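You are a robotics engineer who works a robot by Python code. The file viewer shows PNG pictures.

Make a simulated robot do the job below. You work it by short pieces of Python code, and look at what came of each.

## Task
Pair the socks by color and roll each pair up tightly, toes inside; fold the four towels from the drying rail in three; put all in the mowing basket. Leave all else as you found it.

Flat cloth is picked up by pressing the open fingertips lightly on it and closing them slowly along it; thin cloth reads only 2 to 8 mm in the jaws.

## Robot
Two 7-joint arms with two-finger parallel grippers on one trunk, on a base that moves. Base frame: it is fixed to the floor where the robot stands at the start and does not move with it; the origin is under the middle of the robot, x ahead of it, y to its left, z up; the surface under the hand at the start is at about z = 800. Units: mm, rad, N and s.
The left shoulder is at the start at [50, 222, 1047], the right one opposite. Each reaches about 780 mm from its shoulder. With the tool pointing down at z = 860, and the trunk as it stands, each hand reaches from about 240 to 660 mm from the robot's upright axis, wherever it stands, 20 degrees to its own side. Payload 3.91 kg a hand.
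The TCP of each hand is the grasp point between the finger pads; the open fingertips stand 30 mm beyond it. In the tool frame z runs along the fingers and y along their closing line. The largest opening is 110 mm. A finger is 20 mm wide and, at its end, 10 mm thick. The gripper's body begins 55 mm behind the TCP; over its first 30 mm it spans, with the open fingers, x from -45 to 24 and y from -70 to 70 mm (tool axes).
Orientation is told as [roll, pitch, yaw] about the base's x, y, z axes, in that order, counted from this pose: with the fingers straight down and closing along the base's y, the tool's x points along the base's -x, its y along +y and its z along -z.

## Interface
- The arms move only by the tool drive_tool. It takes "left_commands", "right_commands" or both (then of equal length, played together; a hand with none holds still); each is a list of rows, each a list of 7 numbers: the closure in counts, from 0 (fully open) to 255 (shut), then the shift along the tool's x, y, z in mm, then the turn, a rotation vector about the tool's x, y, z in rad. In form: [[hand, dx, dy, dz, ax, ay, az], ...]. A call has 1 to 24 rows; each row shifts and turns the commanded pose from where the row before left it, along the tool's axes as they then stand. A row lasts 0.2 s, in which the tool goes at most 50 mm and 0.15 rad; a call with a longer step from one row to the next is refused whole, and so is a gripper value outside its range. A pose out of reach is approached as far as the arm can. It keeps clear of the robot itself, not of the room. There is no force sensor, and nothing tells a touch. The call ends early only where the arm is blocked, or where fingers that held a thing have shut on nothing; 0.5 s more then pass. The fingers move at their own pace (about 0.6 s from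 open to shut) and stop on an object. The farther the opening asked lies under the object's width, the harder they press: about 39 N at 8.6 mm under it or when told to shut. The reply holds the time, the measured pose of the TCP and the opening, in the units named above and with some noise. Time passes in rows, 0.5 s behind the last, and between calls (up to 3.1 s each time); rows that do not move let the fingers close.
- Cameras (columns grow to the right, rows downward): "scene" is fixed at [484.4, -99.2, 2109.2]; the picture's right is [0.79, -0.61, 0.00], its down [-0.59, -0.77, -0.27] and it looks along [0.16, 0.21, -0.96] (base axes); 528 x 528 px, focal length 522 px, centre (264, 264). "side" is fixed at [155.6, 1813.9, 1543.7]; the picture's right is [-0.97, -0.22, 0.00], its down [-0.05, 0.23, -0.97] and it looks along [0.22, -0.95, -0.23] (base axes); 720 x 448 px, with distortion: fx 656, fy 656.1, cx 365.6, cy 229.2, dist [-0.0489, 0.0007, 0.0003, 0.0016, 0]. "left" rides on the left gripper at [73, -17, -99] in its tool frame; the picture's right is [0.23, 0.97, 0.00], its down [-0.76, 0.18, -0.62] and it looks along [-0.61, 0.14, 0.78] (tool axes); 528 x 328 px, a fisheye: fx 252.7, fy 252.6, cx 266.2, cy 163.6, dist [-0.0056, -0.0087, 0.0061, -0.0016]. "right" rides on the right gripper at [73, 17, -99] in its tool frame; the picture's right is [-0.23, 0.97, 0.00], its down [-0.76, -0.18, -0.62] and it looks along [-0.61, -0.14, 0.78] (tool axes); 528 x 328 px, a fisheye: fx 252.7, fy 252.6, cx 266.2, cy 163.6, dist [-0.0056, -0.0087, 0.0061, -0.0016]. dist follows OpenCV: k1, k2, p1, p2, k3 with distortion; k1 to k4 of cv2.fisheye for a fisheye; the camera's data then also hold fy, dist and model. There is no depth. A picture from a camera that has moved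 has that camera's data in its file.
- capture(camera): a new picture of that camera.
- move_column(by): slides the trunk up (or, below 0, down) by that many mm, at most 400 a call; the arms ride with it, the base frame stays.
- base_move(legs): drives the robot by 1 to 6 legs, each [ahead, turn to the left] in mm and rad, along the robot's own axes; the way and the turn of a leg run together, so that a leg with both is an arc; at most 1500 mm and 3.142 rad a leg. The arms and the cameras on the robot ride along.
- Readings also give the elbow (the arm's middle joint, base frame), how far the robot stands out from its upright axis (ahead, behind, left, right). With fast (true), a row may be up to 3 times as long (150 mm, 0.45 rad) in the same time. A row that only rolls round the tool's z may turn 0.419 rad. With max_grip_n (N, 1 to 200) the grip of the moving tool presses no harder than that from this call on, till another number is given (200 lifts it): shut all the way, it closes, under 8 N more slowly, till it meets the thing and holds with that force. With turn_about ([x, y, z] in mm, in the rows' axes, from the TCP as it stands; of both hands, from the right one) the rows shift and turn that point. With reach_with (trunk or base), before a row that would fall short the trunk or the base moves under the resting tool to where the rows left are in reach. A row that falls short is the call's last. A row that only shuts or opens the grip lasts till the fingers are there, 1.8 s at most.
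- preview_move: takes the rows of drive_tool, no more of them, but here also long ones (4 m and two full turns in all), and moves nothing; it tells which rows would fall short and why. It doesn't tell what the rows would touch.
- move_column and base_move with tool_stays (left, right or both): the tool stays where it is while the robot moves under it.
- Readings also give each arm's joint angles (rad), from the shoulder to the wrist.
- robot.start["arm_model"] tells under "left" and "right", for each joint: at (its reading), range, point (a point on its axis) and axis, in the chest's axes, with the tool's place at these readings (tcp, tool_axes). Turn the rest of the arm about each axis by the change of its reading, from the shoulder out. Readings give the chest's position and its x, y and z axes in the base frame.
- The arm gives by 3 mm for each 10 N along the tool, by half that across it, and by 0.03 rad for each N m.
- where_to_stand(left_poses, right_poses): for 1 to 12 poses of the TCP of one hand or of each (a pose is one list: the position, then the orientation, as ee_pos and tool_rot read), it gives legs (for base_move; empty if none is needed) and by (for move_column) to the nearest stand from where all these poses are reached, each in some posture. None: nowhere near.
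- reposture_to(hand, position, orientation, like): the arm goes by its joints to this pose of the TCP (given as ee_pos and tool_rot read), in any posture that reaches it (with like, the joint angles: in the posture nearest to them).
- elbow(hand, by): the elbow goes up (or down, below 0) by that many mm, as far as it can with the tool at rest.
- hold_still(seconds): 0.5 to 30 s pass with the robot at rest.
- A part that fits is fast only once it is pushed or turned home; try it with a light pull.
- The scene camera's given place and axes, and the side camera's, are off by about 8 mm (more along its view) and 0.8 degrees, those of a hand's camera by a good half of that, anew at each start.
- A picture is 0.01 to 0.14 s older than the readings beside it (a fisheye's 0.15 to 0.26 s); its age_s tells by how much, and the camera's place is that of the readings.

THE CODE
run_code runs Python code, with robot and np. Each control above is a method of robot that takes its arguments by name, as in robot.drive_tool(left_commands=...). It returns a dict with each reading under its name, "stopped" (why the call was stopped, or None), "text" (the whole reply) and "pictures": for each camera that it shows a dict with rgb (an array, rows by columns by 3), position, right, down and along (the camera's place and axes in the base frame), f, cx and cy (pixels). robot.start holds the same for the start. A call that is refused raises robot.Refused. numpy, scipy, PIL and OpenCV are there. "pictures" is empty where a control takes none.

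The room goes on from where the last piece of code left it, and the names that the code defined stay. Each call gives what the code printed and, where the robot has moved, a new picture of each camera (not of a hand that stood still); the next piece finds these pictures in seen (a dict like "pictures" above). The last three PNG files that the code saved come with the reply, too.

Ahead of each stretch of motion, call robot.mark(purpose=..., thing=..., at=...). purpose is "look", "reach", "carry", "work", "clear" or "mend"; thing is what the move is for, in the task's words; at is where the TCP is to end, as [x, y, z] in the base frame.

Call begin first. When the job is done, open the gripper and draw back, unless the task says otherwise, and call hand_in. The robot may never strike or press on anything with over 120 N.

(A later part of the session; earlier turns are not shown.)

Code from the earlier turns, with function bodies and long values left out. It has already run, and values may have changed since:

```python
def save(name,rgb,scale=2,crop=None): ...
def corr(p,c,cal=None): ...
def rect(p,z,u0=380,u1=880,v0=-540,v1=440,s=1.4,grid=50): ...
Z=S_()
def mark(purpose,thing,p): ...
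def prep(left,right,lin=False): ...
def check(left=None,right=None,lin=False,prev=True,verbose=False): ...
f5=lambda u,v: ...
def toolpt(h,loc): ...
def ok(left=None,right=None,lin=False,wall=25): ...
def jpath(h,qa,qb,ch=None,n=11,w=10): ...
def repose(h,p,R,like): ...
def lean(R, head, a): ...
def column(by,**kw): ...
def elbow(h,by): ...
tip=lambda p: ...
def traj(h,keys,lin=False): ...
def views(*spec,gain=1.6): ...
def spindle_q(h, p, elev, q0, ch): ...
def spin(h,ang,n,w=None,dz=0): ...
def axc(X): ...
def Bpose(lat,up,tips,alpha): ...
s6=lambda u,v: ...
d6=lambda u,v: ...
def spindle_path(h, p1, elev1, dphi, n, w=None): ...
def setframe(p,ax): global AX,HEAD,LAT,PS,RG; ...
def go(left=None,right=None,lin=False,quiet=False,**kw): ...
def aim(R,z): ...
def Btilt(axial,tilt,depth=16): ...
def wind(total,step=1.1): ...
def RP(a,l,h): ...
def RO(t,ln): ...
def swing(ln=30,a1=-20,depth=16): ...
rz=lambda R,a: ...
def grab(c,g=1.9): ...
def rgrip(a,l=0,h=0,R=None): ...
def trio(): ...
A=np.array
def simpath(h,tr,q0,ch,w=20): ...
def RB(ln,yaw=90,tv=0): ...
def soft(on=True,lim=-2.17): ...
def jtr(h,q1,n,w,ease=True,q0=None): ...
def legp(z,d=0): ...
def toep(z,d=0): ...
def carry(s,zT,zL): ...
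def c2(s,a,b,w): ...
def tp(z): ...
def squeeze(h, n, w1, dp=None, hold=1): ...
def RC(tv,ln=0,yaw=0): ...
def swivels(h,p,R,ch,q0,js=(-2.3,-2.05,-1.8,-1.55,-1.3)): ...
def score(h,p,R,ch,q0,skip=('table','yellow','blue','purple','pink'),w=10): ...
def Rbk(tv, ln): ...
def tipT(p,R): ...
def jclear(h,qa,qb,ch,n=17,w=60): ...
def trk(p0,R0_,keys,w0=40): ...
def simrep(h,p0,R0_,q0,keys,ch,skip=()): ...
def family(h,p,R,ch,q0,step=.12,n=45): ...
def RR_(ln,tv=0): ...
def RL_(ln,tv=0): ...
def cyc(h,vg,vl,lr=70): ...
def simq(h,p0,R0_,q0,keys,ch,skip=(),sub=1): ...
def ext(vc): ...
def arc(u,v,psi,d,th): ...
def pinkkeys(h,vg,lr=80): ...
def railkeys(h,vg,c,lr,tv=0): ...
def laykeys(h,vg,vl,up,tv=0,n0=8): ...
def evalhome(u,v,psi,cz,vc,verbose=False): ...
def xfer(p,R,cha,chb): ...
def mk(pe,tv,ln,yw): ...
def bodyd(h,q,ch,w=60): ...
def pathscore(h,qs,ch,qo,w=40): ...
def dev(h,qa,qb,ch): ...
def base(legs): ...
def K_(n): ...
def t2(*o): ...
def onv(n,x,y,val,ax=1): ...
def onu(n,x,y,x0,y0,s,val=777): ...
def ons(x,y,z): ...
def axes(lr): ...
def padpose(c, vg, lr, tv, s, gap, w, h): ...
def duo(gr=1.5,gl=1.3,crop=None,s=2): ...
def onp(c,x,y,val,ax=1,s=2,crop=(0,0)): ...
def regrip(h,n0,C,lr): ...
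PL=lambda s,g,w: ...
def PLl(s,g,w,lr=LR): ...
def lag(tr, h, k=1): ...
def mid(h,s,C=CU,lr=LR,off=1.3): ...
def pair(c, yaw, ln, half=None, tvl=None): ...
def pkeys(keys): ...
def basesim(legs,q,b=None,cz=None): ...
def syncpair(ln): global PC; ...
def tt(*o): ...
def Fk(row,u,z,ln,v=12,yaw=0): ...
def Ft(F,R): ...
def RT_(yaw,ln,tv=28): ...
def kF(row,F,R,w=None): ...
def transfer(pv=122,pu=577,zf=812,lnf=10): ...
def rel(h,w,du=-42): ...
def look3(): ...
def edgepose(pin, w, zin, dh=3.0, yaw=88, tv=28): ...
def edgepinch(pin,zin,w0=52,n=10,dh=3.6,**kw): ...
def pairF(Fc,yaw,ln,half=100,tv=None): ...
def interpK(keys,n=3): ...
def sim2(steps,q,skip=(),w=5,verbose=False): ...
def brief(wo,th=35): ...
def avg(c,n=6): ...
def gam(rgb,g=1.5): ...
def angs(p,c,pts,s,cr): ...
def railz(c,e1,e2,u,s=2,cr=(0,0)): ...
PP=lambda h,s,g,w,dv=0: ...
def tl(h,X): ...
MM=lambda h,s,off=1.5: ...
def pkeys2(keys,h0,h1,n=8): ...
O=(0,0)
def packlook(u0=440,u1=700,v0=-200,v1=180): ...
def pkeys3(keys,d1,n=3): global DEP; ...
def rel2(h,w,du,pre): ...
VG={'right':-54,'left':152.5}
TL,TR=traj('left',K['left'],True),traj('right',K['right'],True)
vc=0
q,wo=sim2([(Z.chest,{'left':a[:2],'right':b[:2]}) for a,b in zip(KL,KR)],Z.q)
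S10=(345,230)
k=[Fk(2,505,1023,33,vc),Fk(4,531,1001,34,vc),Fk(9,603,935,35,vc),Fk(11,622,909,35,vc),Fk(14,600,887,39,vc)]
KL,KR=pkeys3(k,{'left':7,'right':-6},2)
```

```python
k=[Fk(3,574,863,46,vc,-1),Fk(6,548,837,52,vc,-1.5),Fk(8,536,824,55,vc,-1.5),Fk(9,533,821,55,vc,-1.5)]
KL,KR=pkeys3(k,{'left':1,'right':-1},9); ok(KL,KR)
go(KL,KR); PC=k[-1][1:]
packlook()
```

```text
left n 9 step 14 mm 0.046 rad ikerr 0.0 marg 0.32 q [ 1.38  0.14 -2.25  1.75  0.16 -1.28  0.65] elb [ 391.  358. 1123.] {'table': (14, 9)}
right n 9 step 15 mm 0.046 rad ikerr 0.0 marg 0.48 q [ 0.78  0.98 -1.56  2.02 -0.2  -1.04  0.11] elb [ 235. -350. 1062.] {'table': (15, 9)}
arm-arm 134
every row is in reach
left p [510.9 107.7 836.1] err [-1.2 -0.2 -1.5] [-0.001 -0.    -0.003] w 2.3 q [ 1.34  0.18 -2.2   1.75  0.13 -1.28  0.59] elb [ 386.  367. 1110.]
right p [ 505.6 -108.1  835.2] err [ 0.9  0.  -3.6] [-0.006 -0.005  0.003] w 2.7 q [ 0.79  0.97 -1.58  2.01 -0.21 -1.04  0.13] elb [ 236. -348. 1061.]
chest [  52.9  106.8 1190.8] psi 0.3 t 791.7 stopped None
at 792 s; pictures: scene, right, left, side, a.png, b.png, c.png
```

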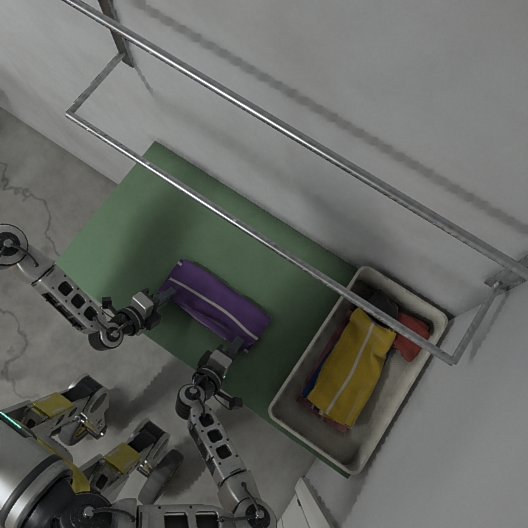

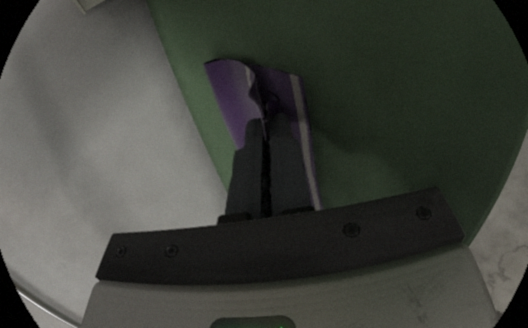

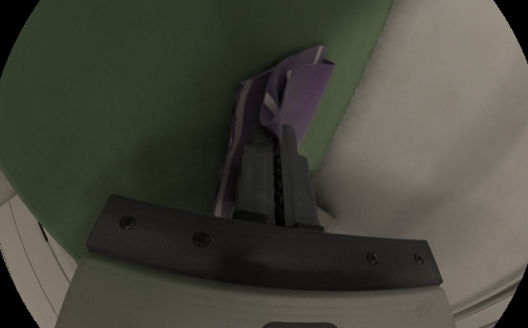

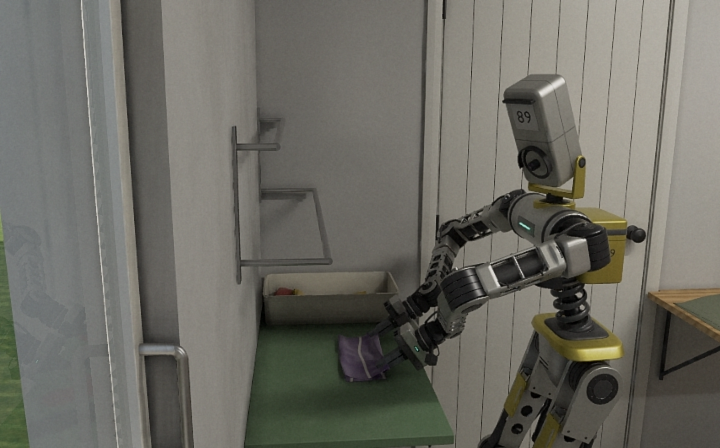

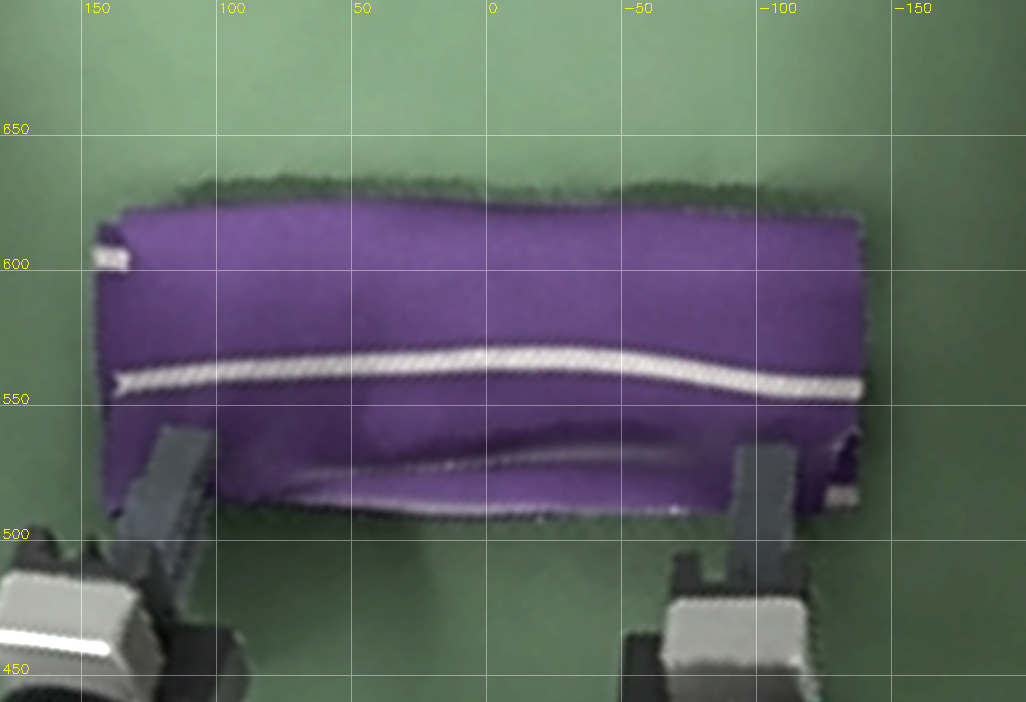

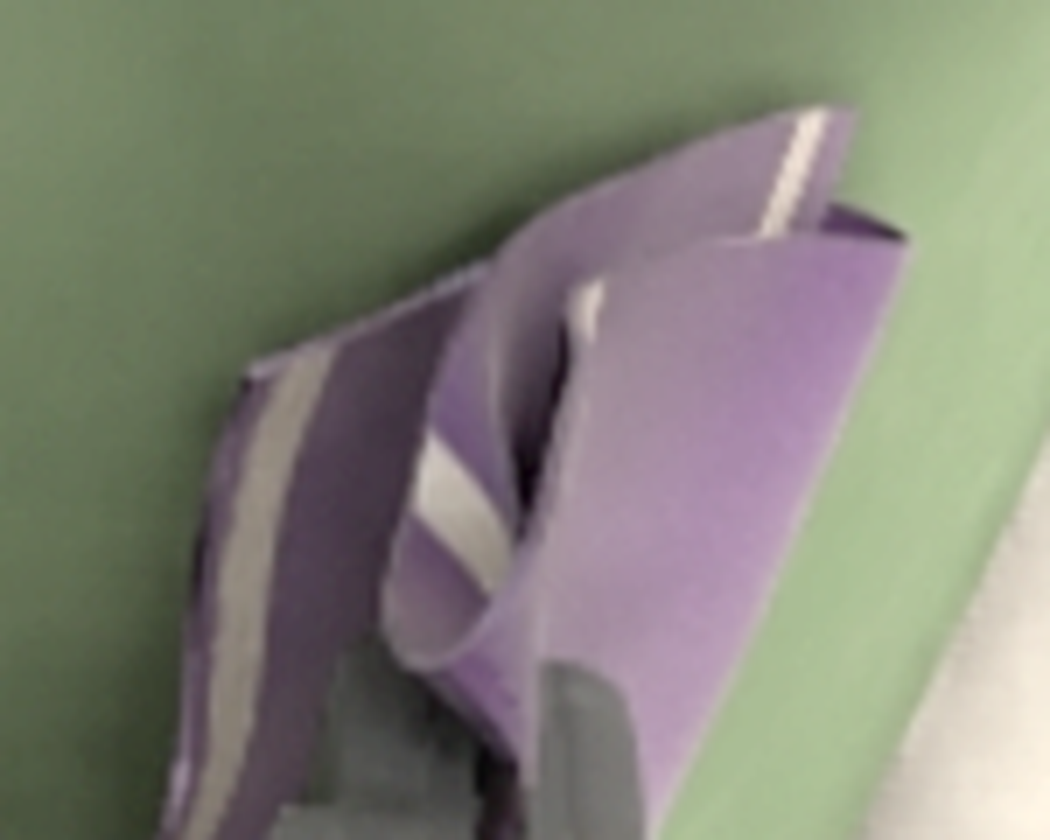

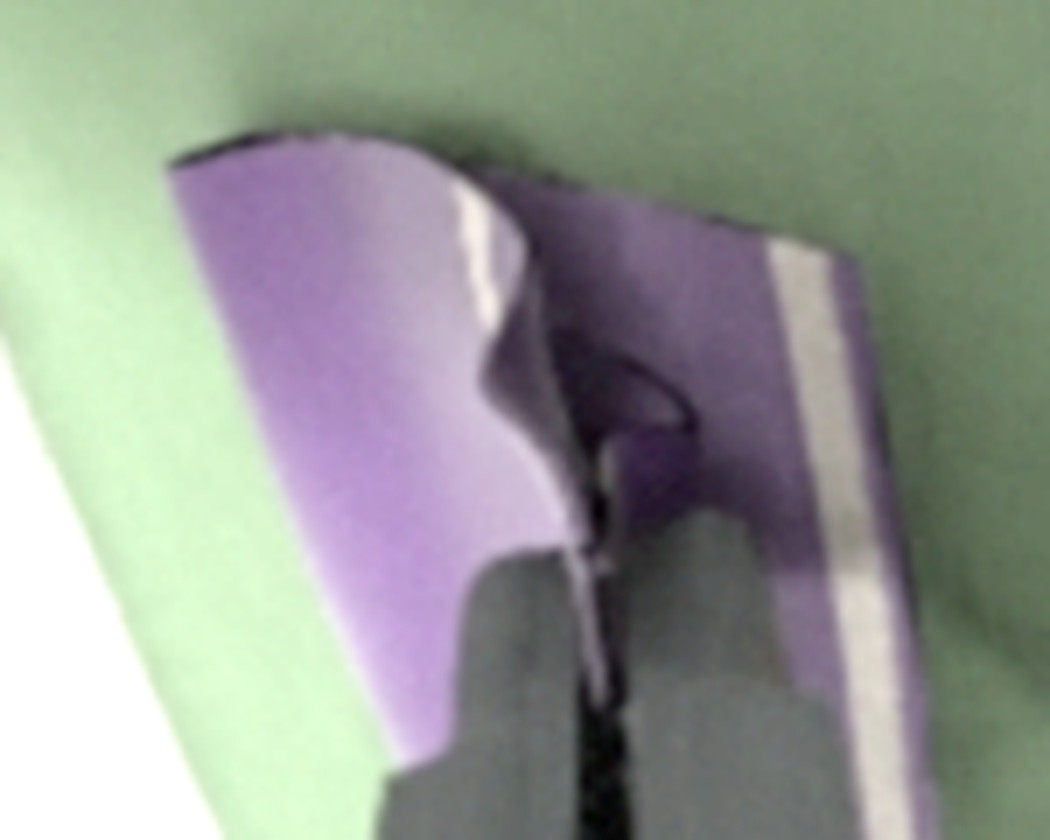

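```python
KL=rel2('left',24,-42,1)+[(11,(465,205,950),RL_(58,2),60),(15,(460,300,1020),RL_(58,0),100)]
KR=rel2('right',24,-42,2)+[(10,(474,-74,900),RT_(15,40,8),34),kF(20,(568,132,862),RT_(88,-2),54)]
ok(KL,KR)
TL,TR=traj('left',KL),traj('right',KR); TL=TL+[TL[-1]]*(len(TR)-len(TL))
q,wo=sim2([(Z.chest,{'left':a[:2],'right':b[:2]}) for a,b in zip(TL,TR)],Z.q); print(brief(wo,60))
```

```text
left n 20 step 34 mm 0.021 rad ikerr 21.9 marg 0.03 q [ 2.12  0.73 -2.54  2.46  0.29 -1.25  0.6 ] elb [ 306.  519. 1297.] {'table': (13, 2)}
right n 20 step 28 mm 0.138 rad ikerr 0.1 marg 0.25 q [ 1.38  0.11 -1.78  1.46  0.9  -1.32 -1.6 ] elb [ 396. -128. 1130.] {'table': (15, 2)}
arm-arm 67
left hand would fall short: row 15 (row 15: joint 4 at its end (1 is at the shoulder); short by 22.0 mm and 0.0 rad; the last pose is in reach with the trunk moved by -200.0 mm; with reach_with the robot looks for a place from which the rows are in reach)
Traceback (most recent call last):
  File "code297", line 4, in <module>
    ok(KL,KR)
    ~~^^^^^^^
  File "code14", line 9, in ok
    if c['rwall']<wall and c['rwall']<clear(h,Z.q[h],Z.chest,w)['rwall']-2 or c['rail']<8 or c['wall']<8 or c['urail']<8 or c['basket']<2 or e>3: raise RuntimeError('check %s row %d %s %s'%(h,i+1,e,c))
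                                                                                                                                                  ^^^^^^^^^^^^^^^^^^^^^^^^^^^^^^^^^^^^^^^^^^^^^^^^^^^^^^^
RuntimeError: check left row 14 14.04507808578385 {'table': 141.69701790786496, 'wall': 333.7824276653366, 'rwall': 737.0864986028189, 'rail': 205.71135737469874, 'urail': 430.60492328487857, 'basket': 500.2888565171513}
at 792 s; pictures: scene, side
```

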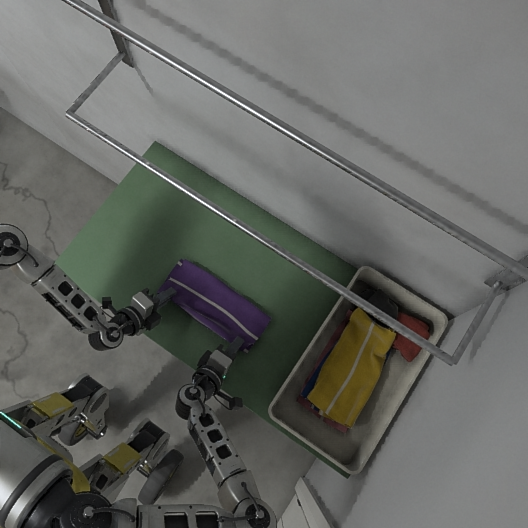

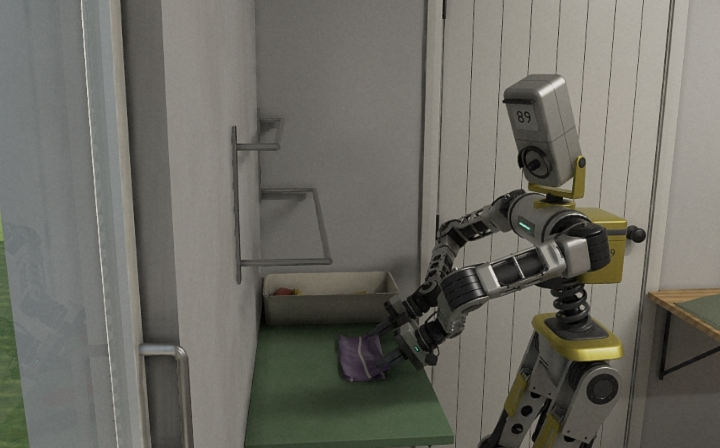

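```python
for end,ln in(((500,330,930),42),((490,340,900),38),((520,340,960),45)):
    KL=rel2('left',24,-42,1)+[(10,(478,200,890),RL_(50,3),60),(15,end,RL_(ln,0),110)]
    TL,TR=traj('left',KL),traj('right',KR); TL=TL+[TL[-1]]*(len(TR)-len(TL))
    q,wo=sim2([(Z.chest,{'left':a[:2],'right':b[:2]}) for a,b in zip(TL,TR)],Z.q,w=80); print(end,brief(wo,90),q['left'].round(2))
```

```text
(500, 330, 930) {'l_m': (np.float64(0.19), 14), 'l_table': (-19, 0), 'r_m': (np.float64(0.25), 8), 'r_table': (-18, 0), 'r_rwall': (81, 6), 'r_basket': (44, 2), 'arm': (89, 19)} [ 1.84  0.91 -2.37  2.22  0.45 -0.99  0.23]
(490, 340, 900) {'l_m': (np.float64(0.15), 14), 'l_table': (-19, 0), 'r_m': (np.float64(0.25), 8), 'r_table': (-18, 0), 'r_rwall': (81, 6), 'r_basket': (44, 2)} [ 1.8   0.91 -2.41  2.18  0.46 -0.94  0.22]
(520, 340, 960) {'l_m': (np.float64(0.2), 14), 'l_table': (-19, 0), 'r_m': (np.float64(0.25), 8), 'r_table': (-18, 0), 'r_rwall': (81, 6), 'r_basket': (44, 2)} [ 1.92  0.95 -2.37  2.21  0.49 -0.96  0.17]
at 792 s; pictures: none, as the robot has not moved
```

```python
KL=rel2('left',24,-42,1)+[(10,(478,200,890),RL_(48,3),60),(15,(500,335,935),RL_(40,0),110)]
ok(KL,KR)
TL,TR=traj('left',KL),traj('right',KR); TL=TL+[TL[-1]]*(len(TR)-len(TL))
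mark('clear','purple towel',KR[3][1])
go(TL[:6],TR[:6],quiet=True,max_grip_n=200)
mark('reach','purple towel',Ft((568,132,805),RT_(88,-2)))
go(TL[6:],TR[6:])
save('a.png',np.clip(rect(corr(avg('right'),'right'),808,440,700,-190,190,2.7,50)*1.6,0,255).astype(np.uint8),1)
save('b.png',gam(avg('side')['rgb'],2),10,(320,290,420,400)); save('c.png',gam(avg('right')['rgb'],1.9),2)
```

```text
left n 20 step 33 mm 0.036 rad ikerr 0.1 marg 0.20 q [ 1.87  0.94 -2.36  2.22  0.54 -0.97  0.16] elb [ 284.  562. 1233.] {'table': (13, 2)}
right n 20 step 28 mm 0.138 rad ikerr 0.1 marg 0.25 q [ 1.38  0.11 -1.78  1.46  0.9  -1.32 -1.6 ] elb [ 396. -128. 1130.] {'table': (15, 2)}
arm-arm 95
every row is in reach
left p [499.7 334.8 933.3] err [-0.3 -0.2 -1.7] [ 0.004  0.003 -0.006] w 109.8 q [ 1.7   1.01 -2.16  2.21  0.55 -1.03  0.02] elb [ 271.  574. 1201.]
right p [554.6 134.1 883.7] err [ 0.6  0.7 -4.8] [-0.007  0.001  0.004] w 54.0 q [ 1.37  0.11 -1.78  1.44  0.89 -1.31 -1.61] elb [ 395. -126. 1127.]
chest [  53.   107.1 1191. ] psi 0.3 t 796.6 stopped None
at 797 s; pictures: scene, right, left, side, a.png, b.png, c.png
```

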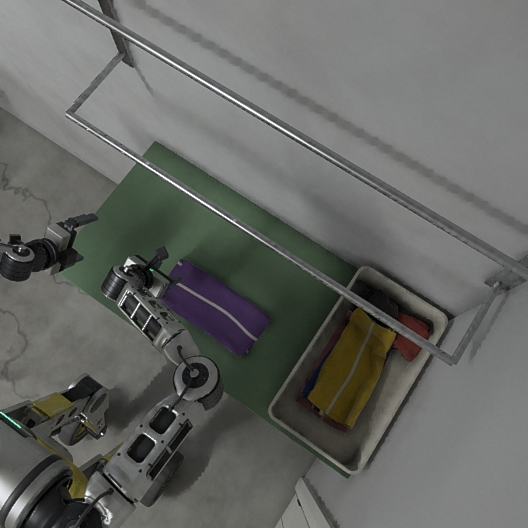

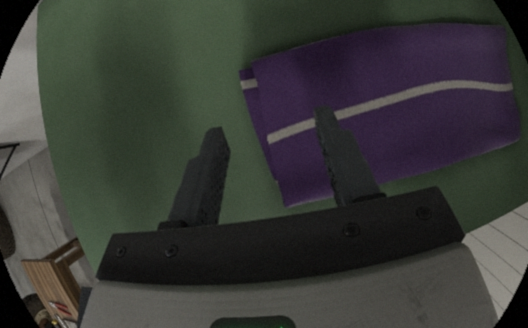

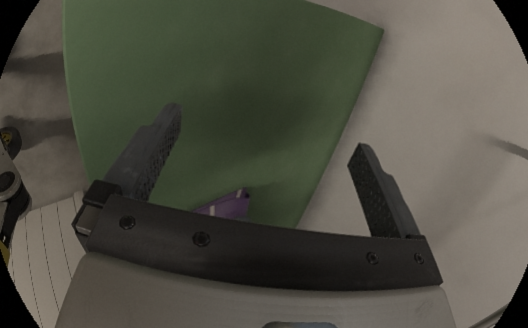

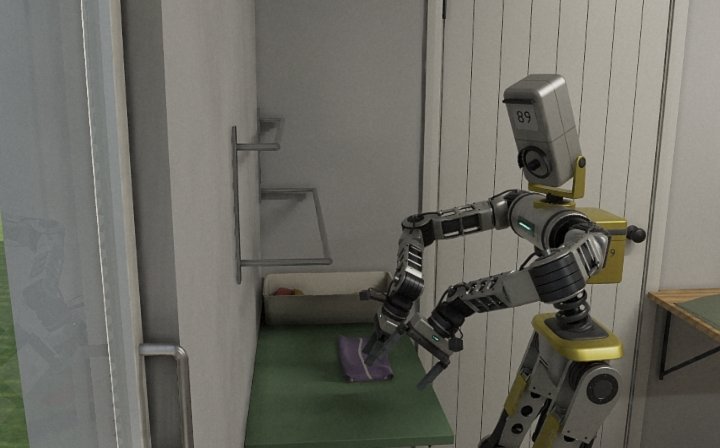

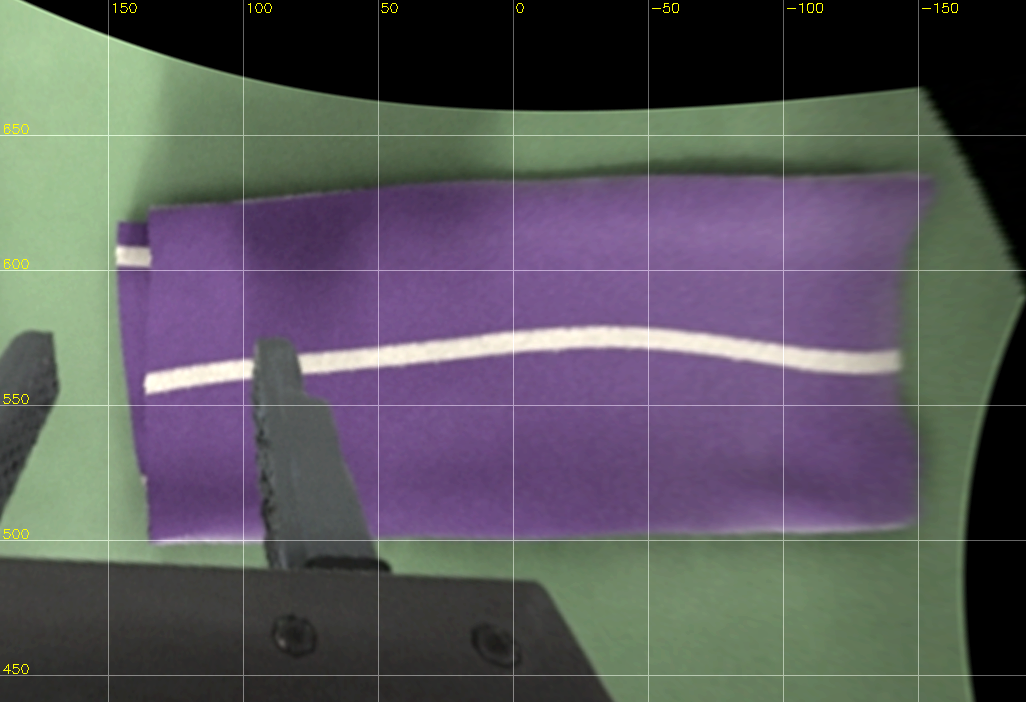

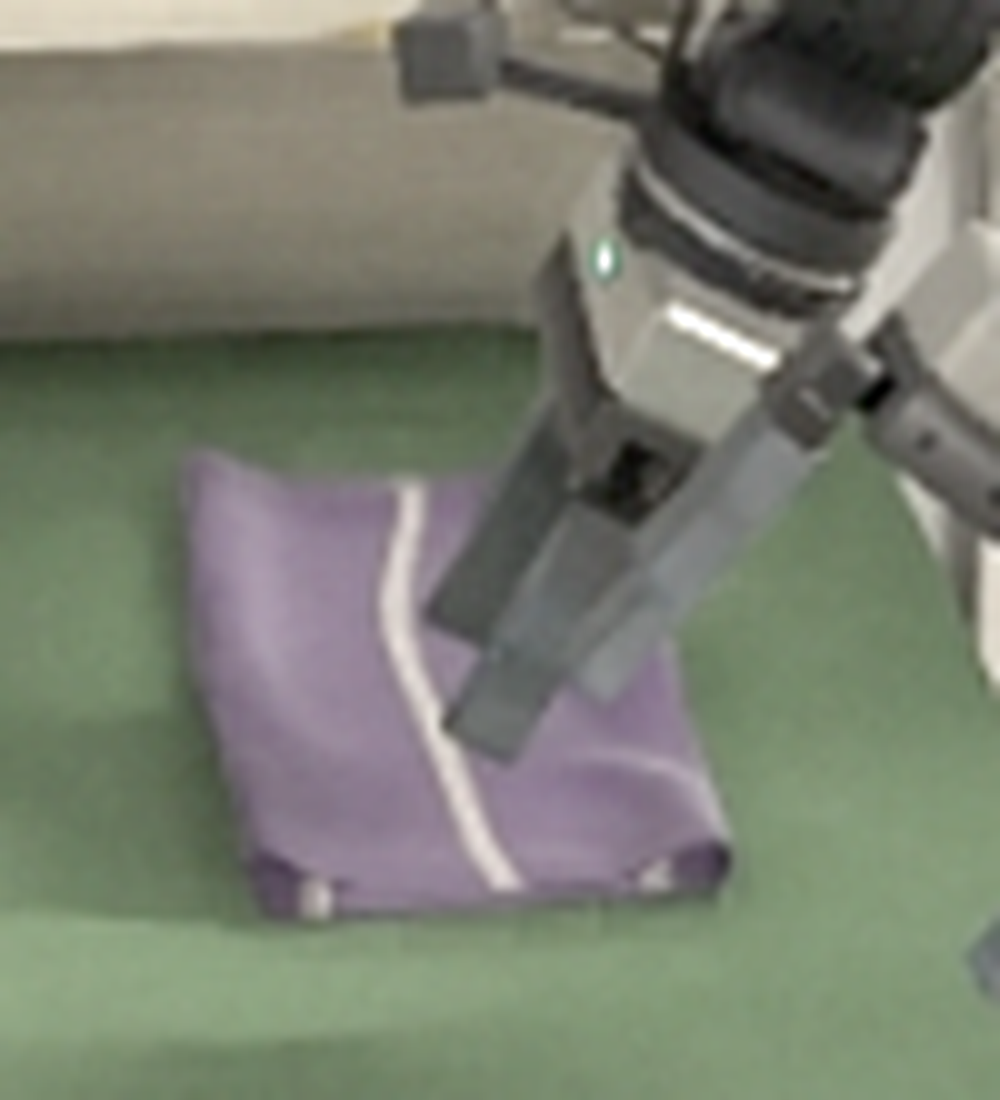

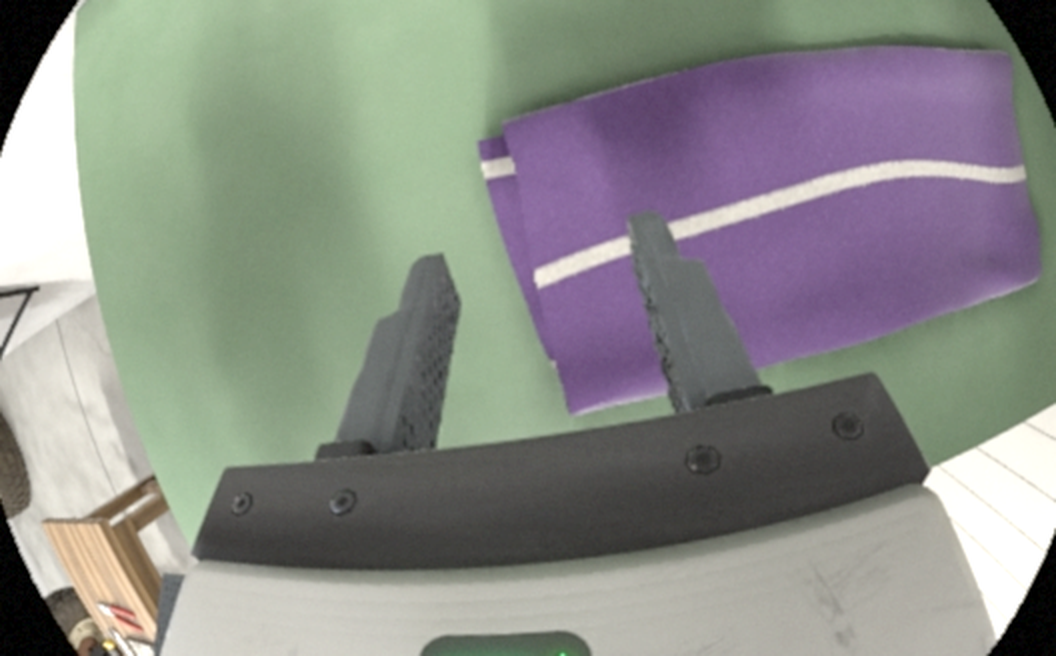

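```python
PIN=(565,98); p,R,w=edgepose(PIN,56,806.2,yaw=89)
tr=edgepinch((PIN[0],PIN[1]+1),806.0,w0=54,yaw=89)
mark('reach','purple towel',tr[-1][0])
go(right=[(3,p+A([0,0,10]),R,56),(5,p,R,56)])
tr=edgepinch((PIN[0],PIN[1]+1),806.0,w0=54,yaw=89)
go(right=tr)
save('a.png',grab('right',1.9),2); save('b.png',gam(avg('side')['rgb'],2),10,(320,300,420,400))
```

```text
right p [551.4 127.2 832.5] err [-0.1 -0.3  1.2] [ 0.002 -0.011  0.006] w 56.6 q [ 1.27  0.1  -1.84  1.38  0.79 -1.23 -1.59] elb [ 388. -124. 1099.]
chest [  51.8  106.4 1191.3] psi 0.3 t 797.7 stopped None
right p [551.5 107.7 832.5] err [0.5 2.1 0.3] [-0.002 -0.009  0.006] w 4.6 q [ 1.29  0.1  -1.87  1.38  0.81 -1.3  -1.63] elb [ 389. -124. 1103.]
chest [  52.1  106.9 1191. ] psi 0.3 t 800.5 stopped None
at 801 s; pictures: scene, right, side, a.png, b.png
```

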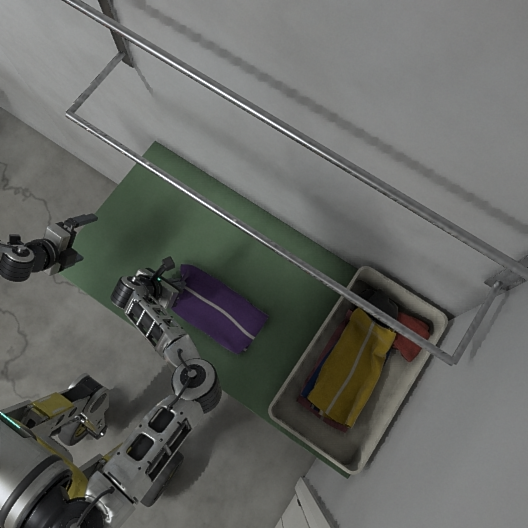

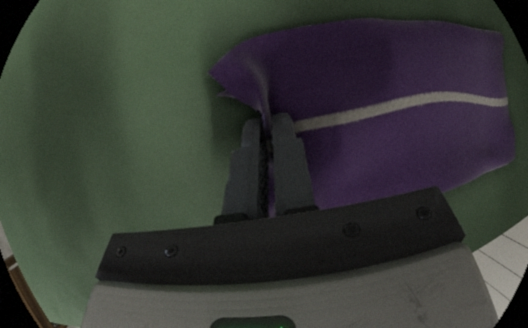

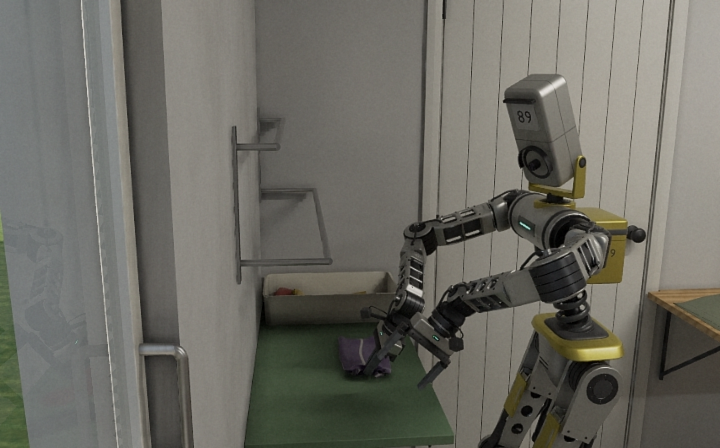

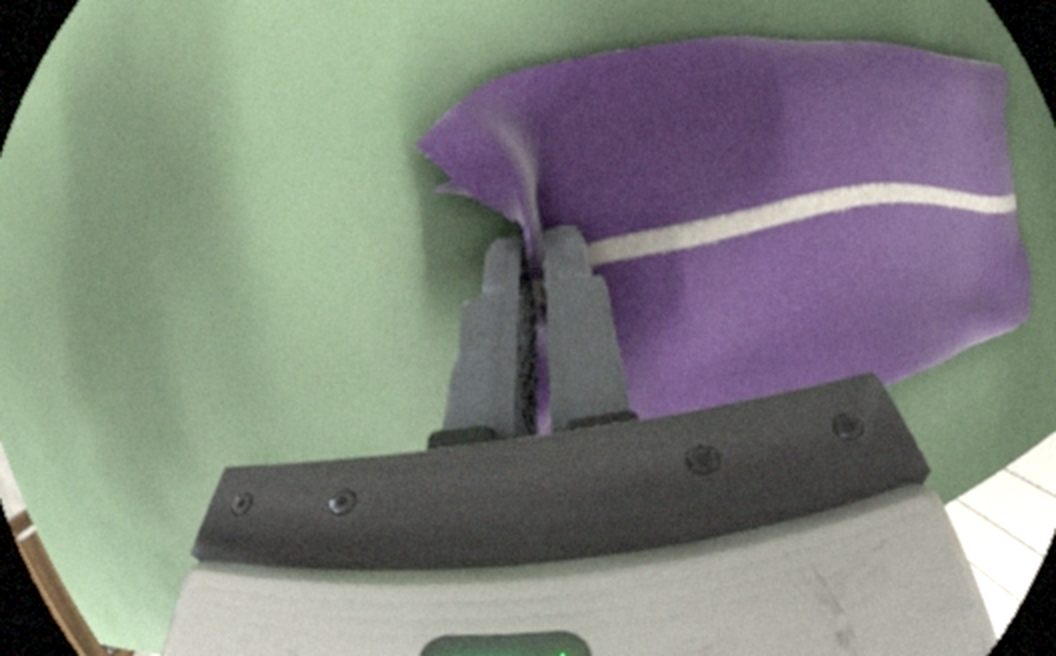

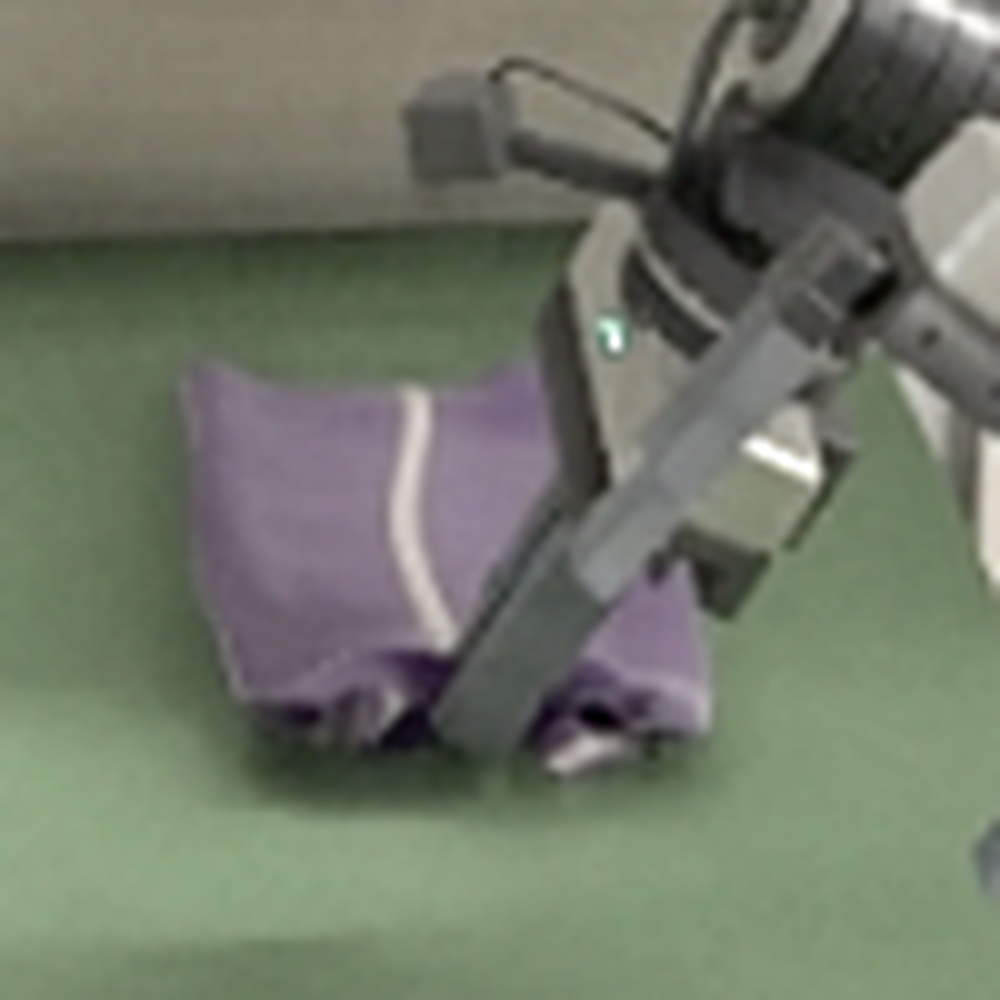

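```python
k1=[kF(3,(565,85,842),RT_(89,-6)),kF(10,(558,-45,985),RT_(77,4)),kF(15,(540,-130,1122),RT_(50,18)),kF(20,(522,-245,1178),RT_(26,29)),kF(25,(512,-345,1170),RT_(20,34)),kF(29,(502,-368,1126),RT_(24,37))]
TR=traj('right',k1); ok(right=TR,wall=15)
mark('carry','purple towel',Ft((718,-369,862),RT_(2,32,20)))
go(right=TR[:4])
save('a.png',grab('right',1.9),2); save('b.png',gam(avg('side')['rgb'],2),10,(320,290,420,390)); save('c.png',gam(avg('left')['rgb'],1.9),2)
```

```text
right n 29 step 35 mm 0.106 rad ikerr 0.0 marg 0.31 q [ 1.78  1.67 -1.44  2.06  1.2  -1.27 -1.41] elb [  95. -413. 1192.] {'table': (12, 1)}
arm-arm 116
every row is in reach
right p [550.9  77.  880.6] err [ 0.2  0.2 -3.6] [-0.008 -0.005  0.002] w 4.6 q [ 1.38  0.26 -1.8   1.59  0.85 -1.34 -1.6 ] elb [ 390. -172. 1130.]
chest [  52.9  106.9 1191. ] psi 0.3 t 801.8 stopped None
at 802 s; pictures: scene, right, side, a.png, b.png, c.png
```

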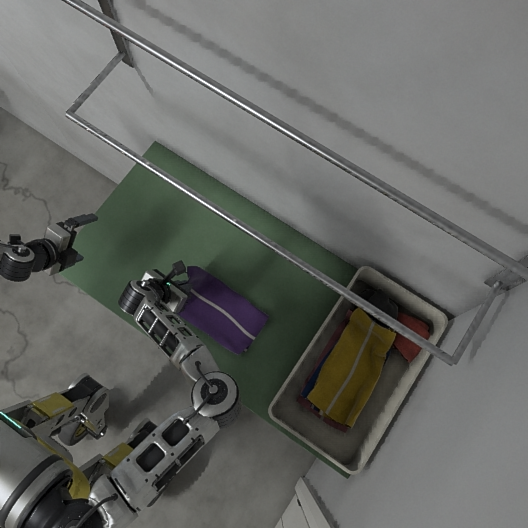

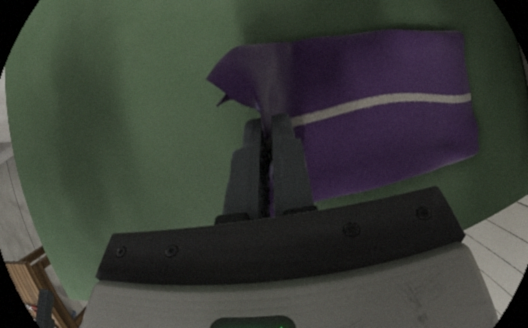

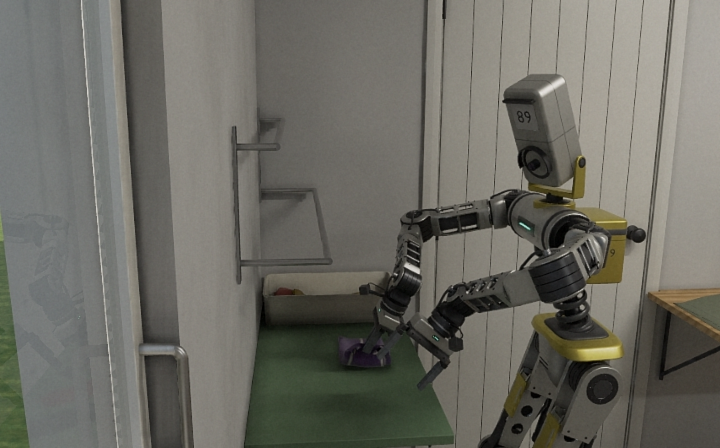

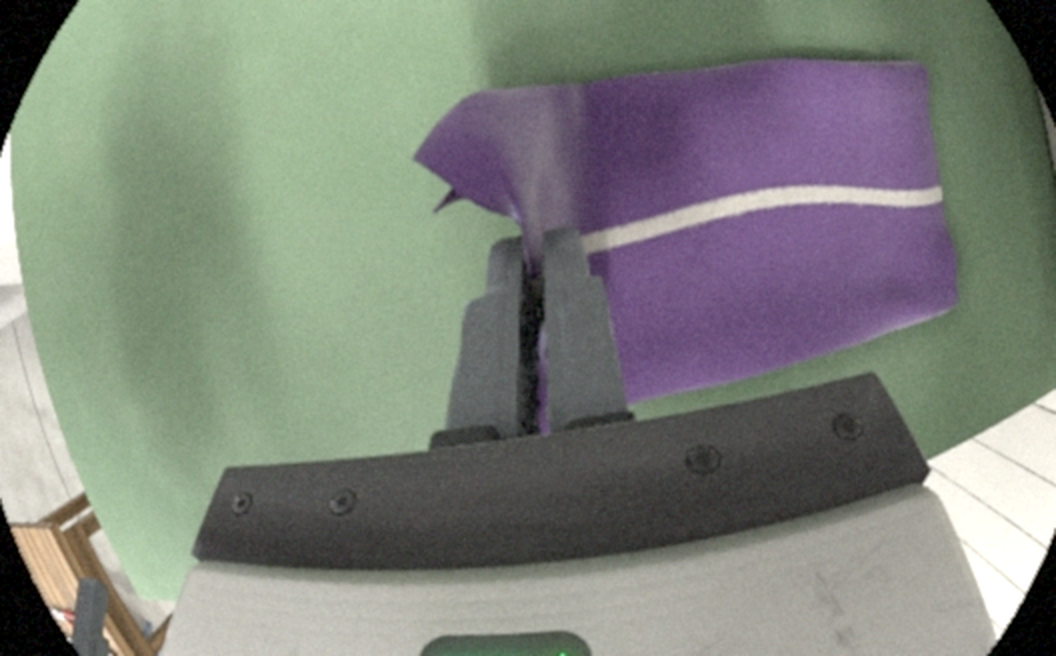

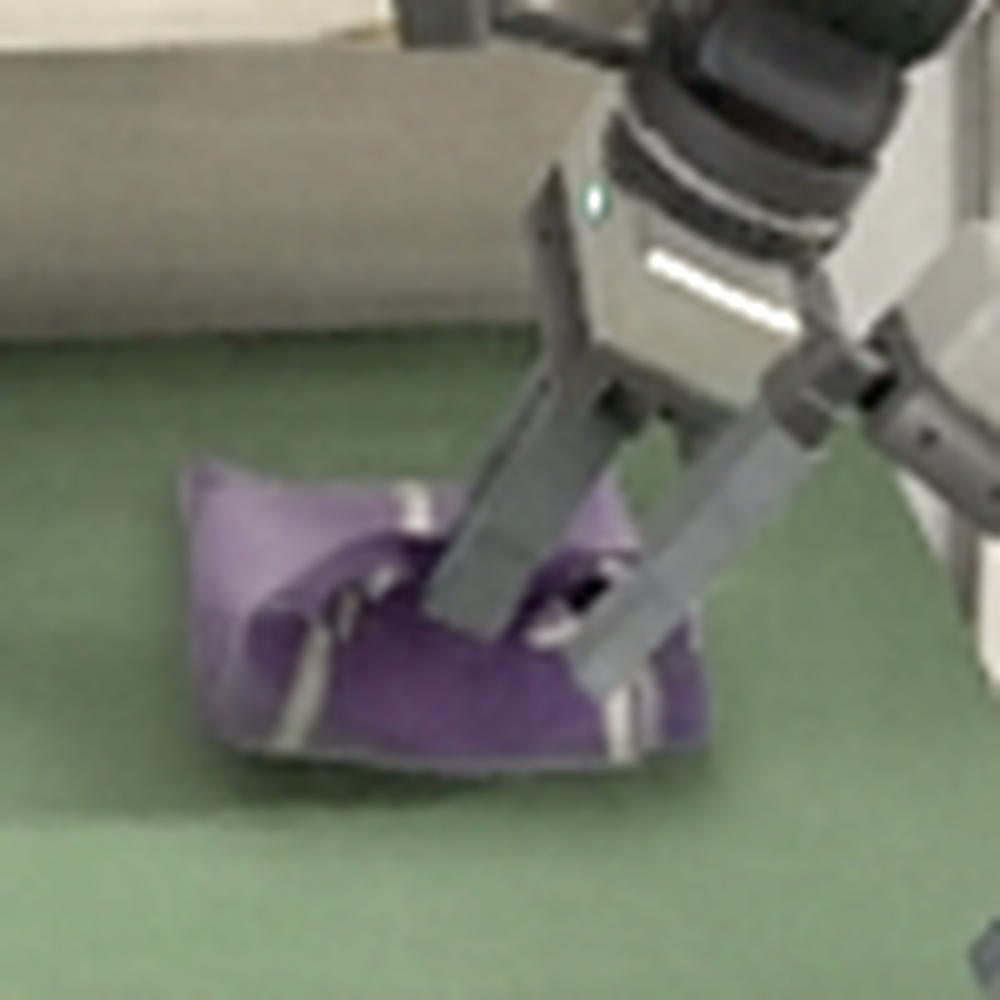

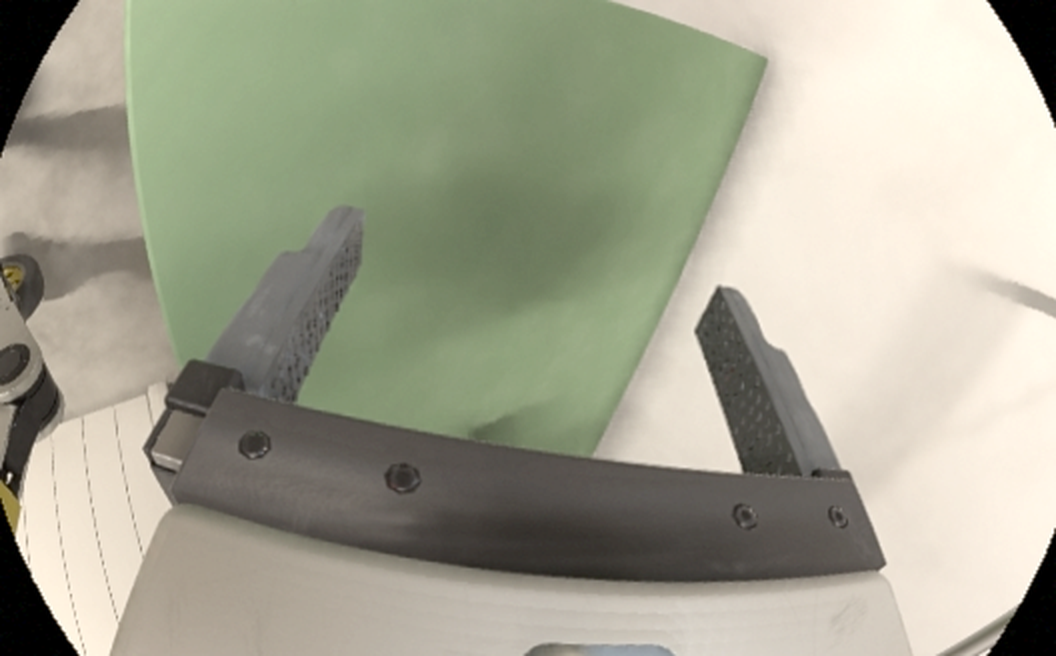

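```python
go(right=TR[4:])
save('a.png',grab('right',1.8),2); save('b.png',gam(avg('side')['rgb'],2),6,(330,170,470,340)); save('c.png',gam(avg('scene')['rgb'],1.7),6,(260,320,420,490))
```

```text
right p [ 481.1 -360.4 1145.4] err [-0.6  1.3 -1.8] [-0.005  0.001  0.002] w 4.2 q [ 1.71  1.68 -1.38  2.07  1.2  -1.26 -1.41] elb [  94. -413. 1193.]
chest [  53.   106.8 1190.6] psi 0.3 t 807.9 stopped None
at 808 s; pictures: scene, right, side, a.png, b.png, c.png
```

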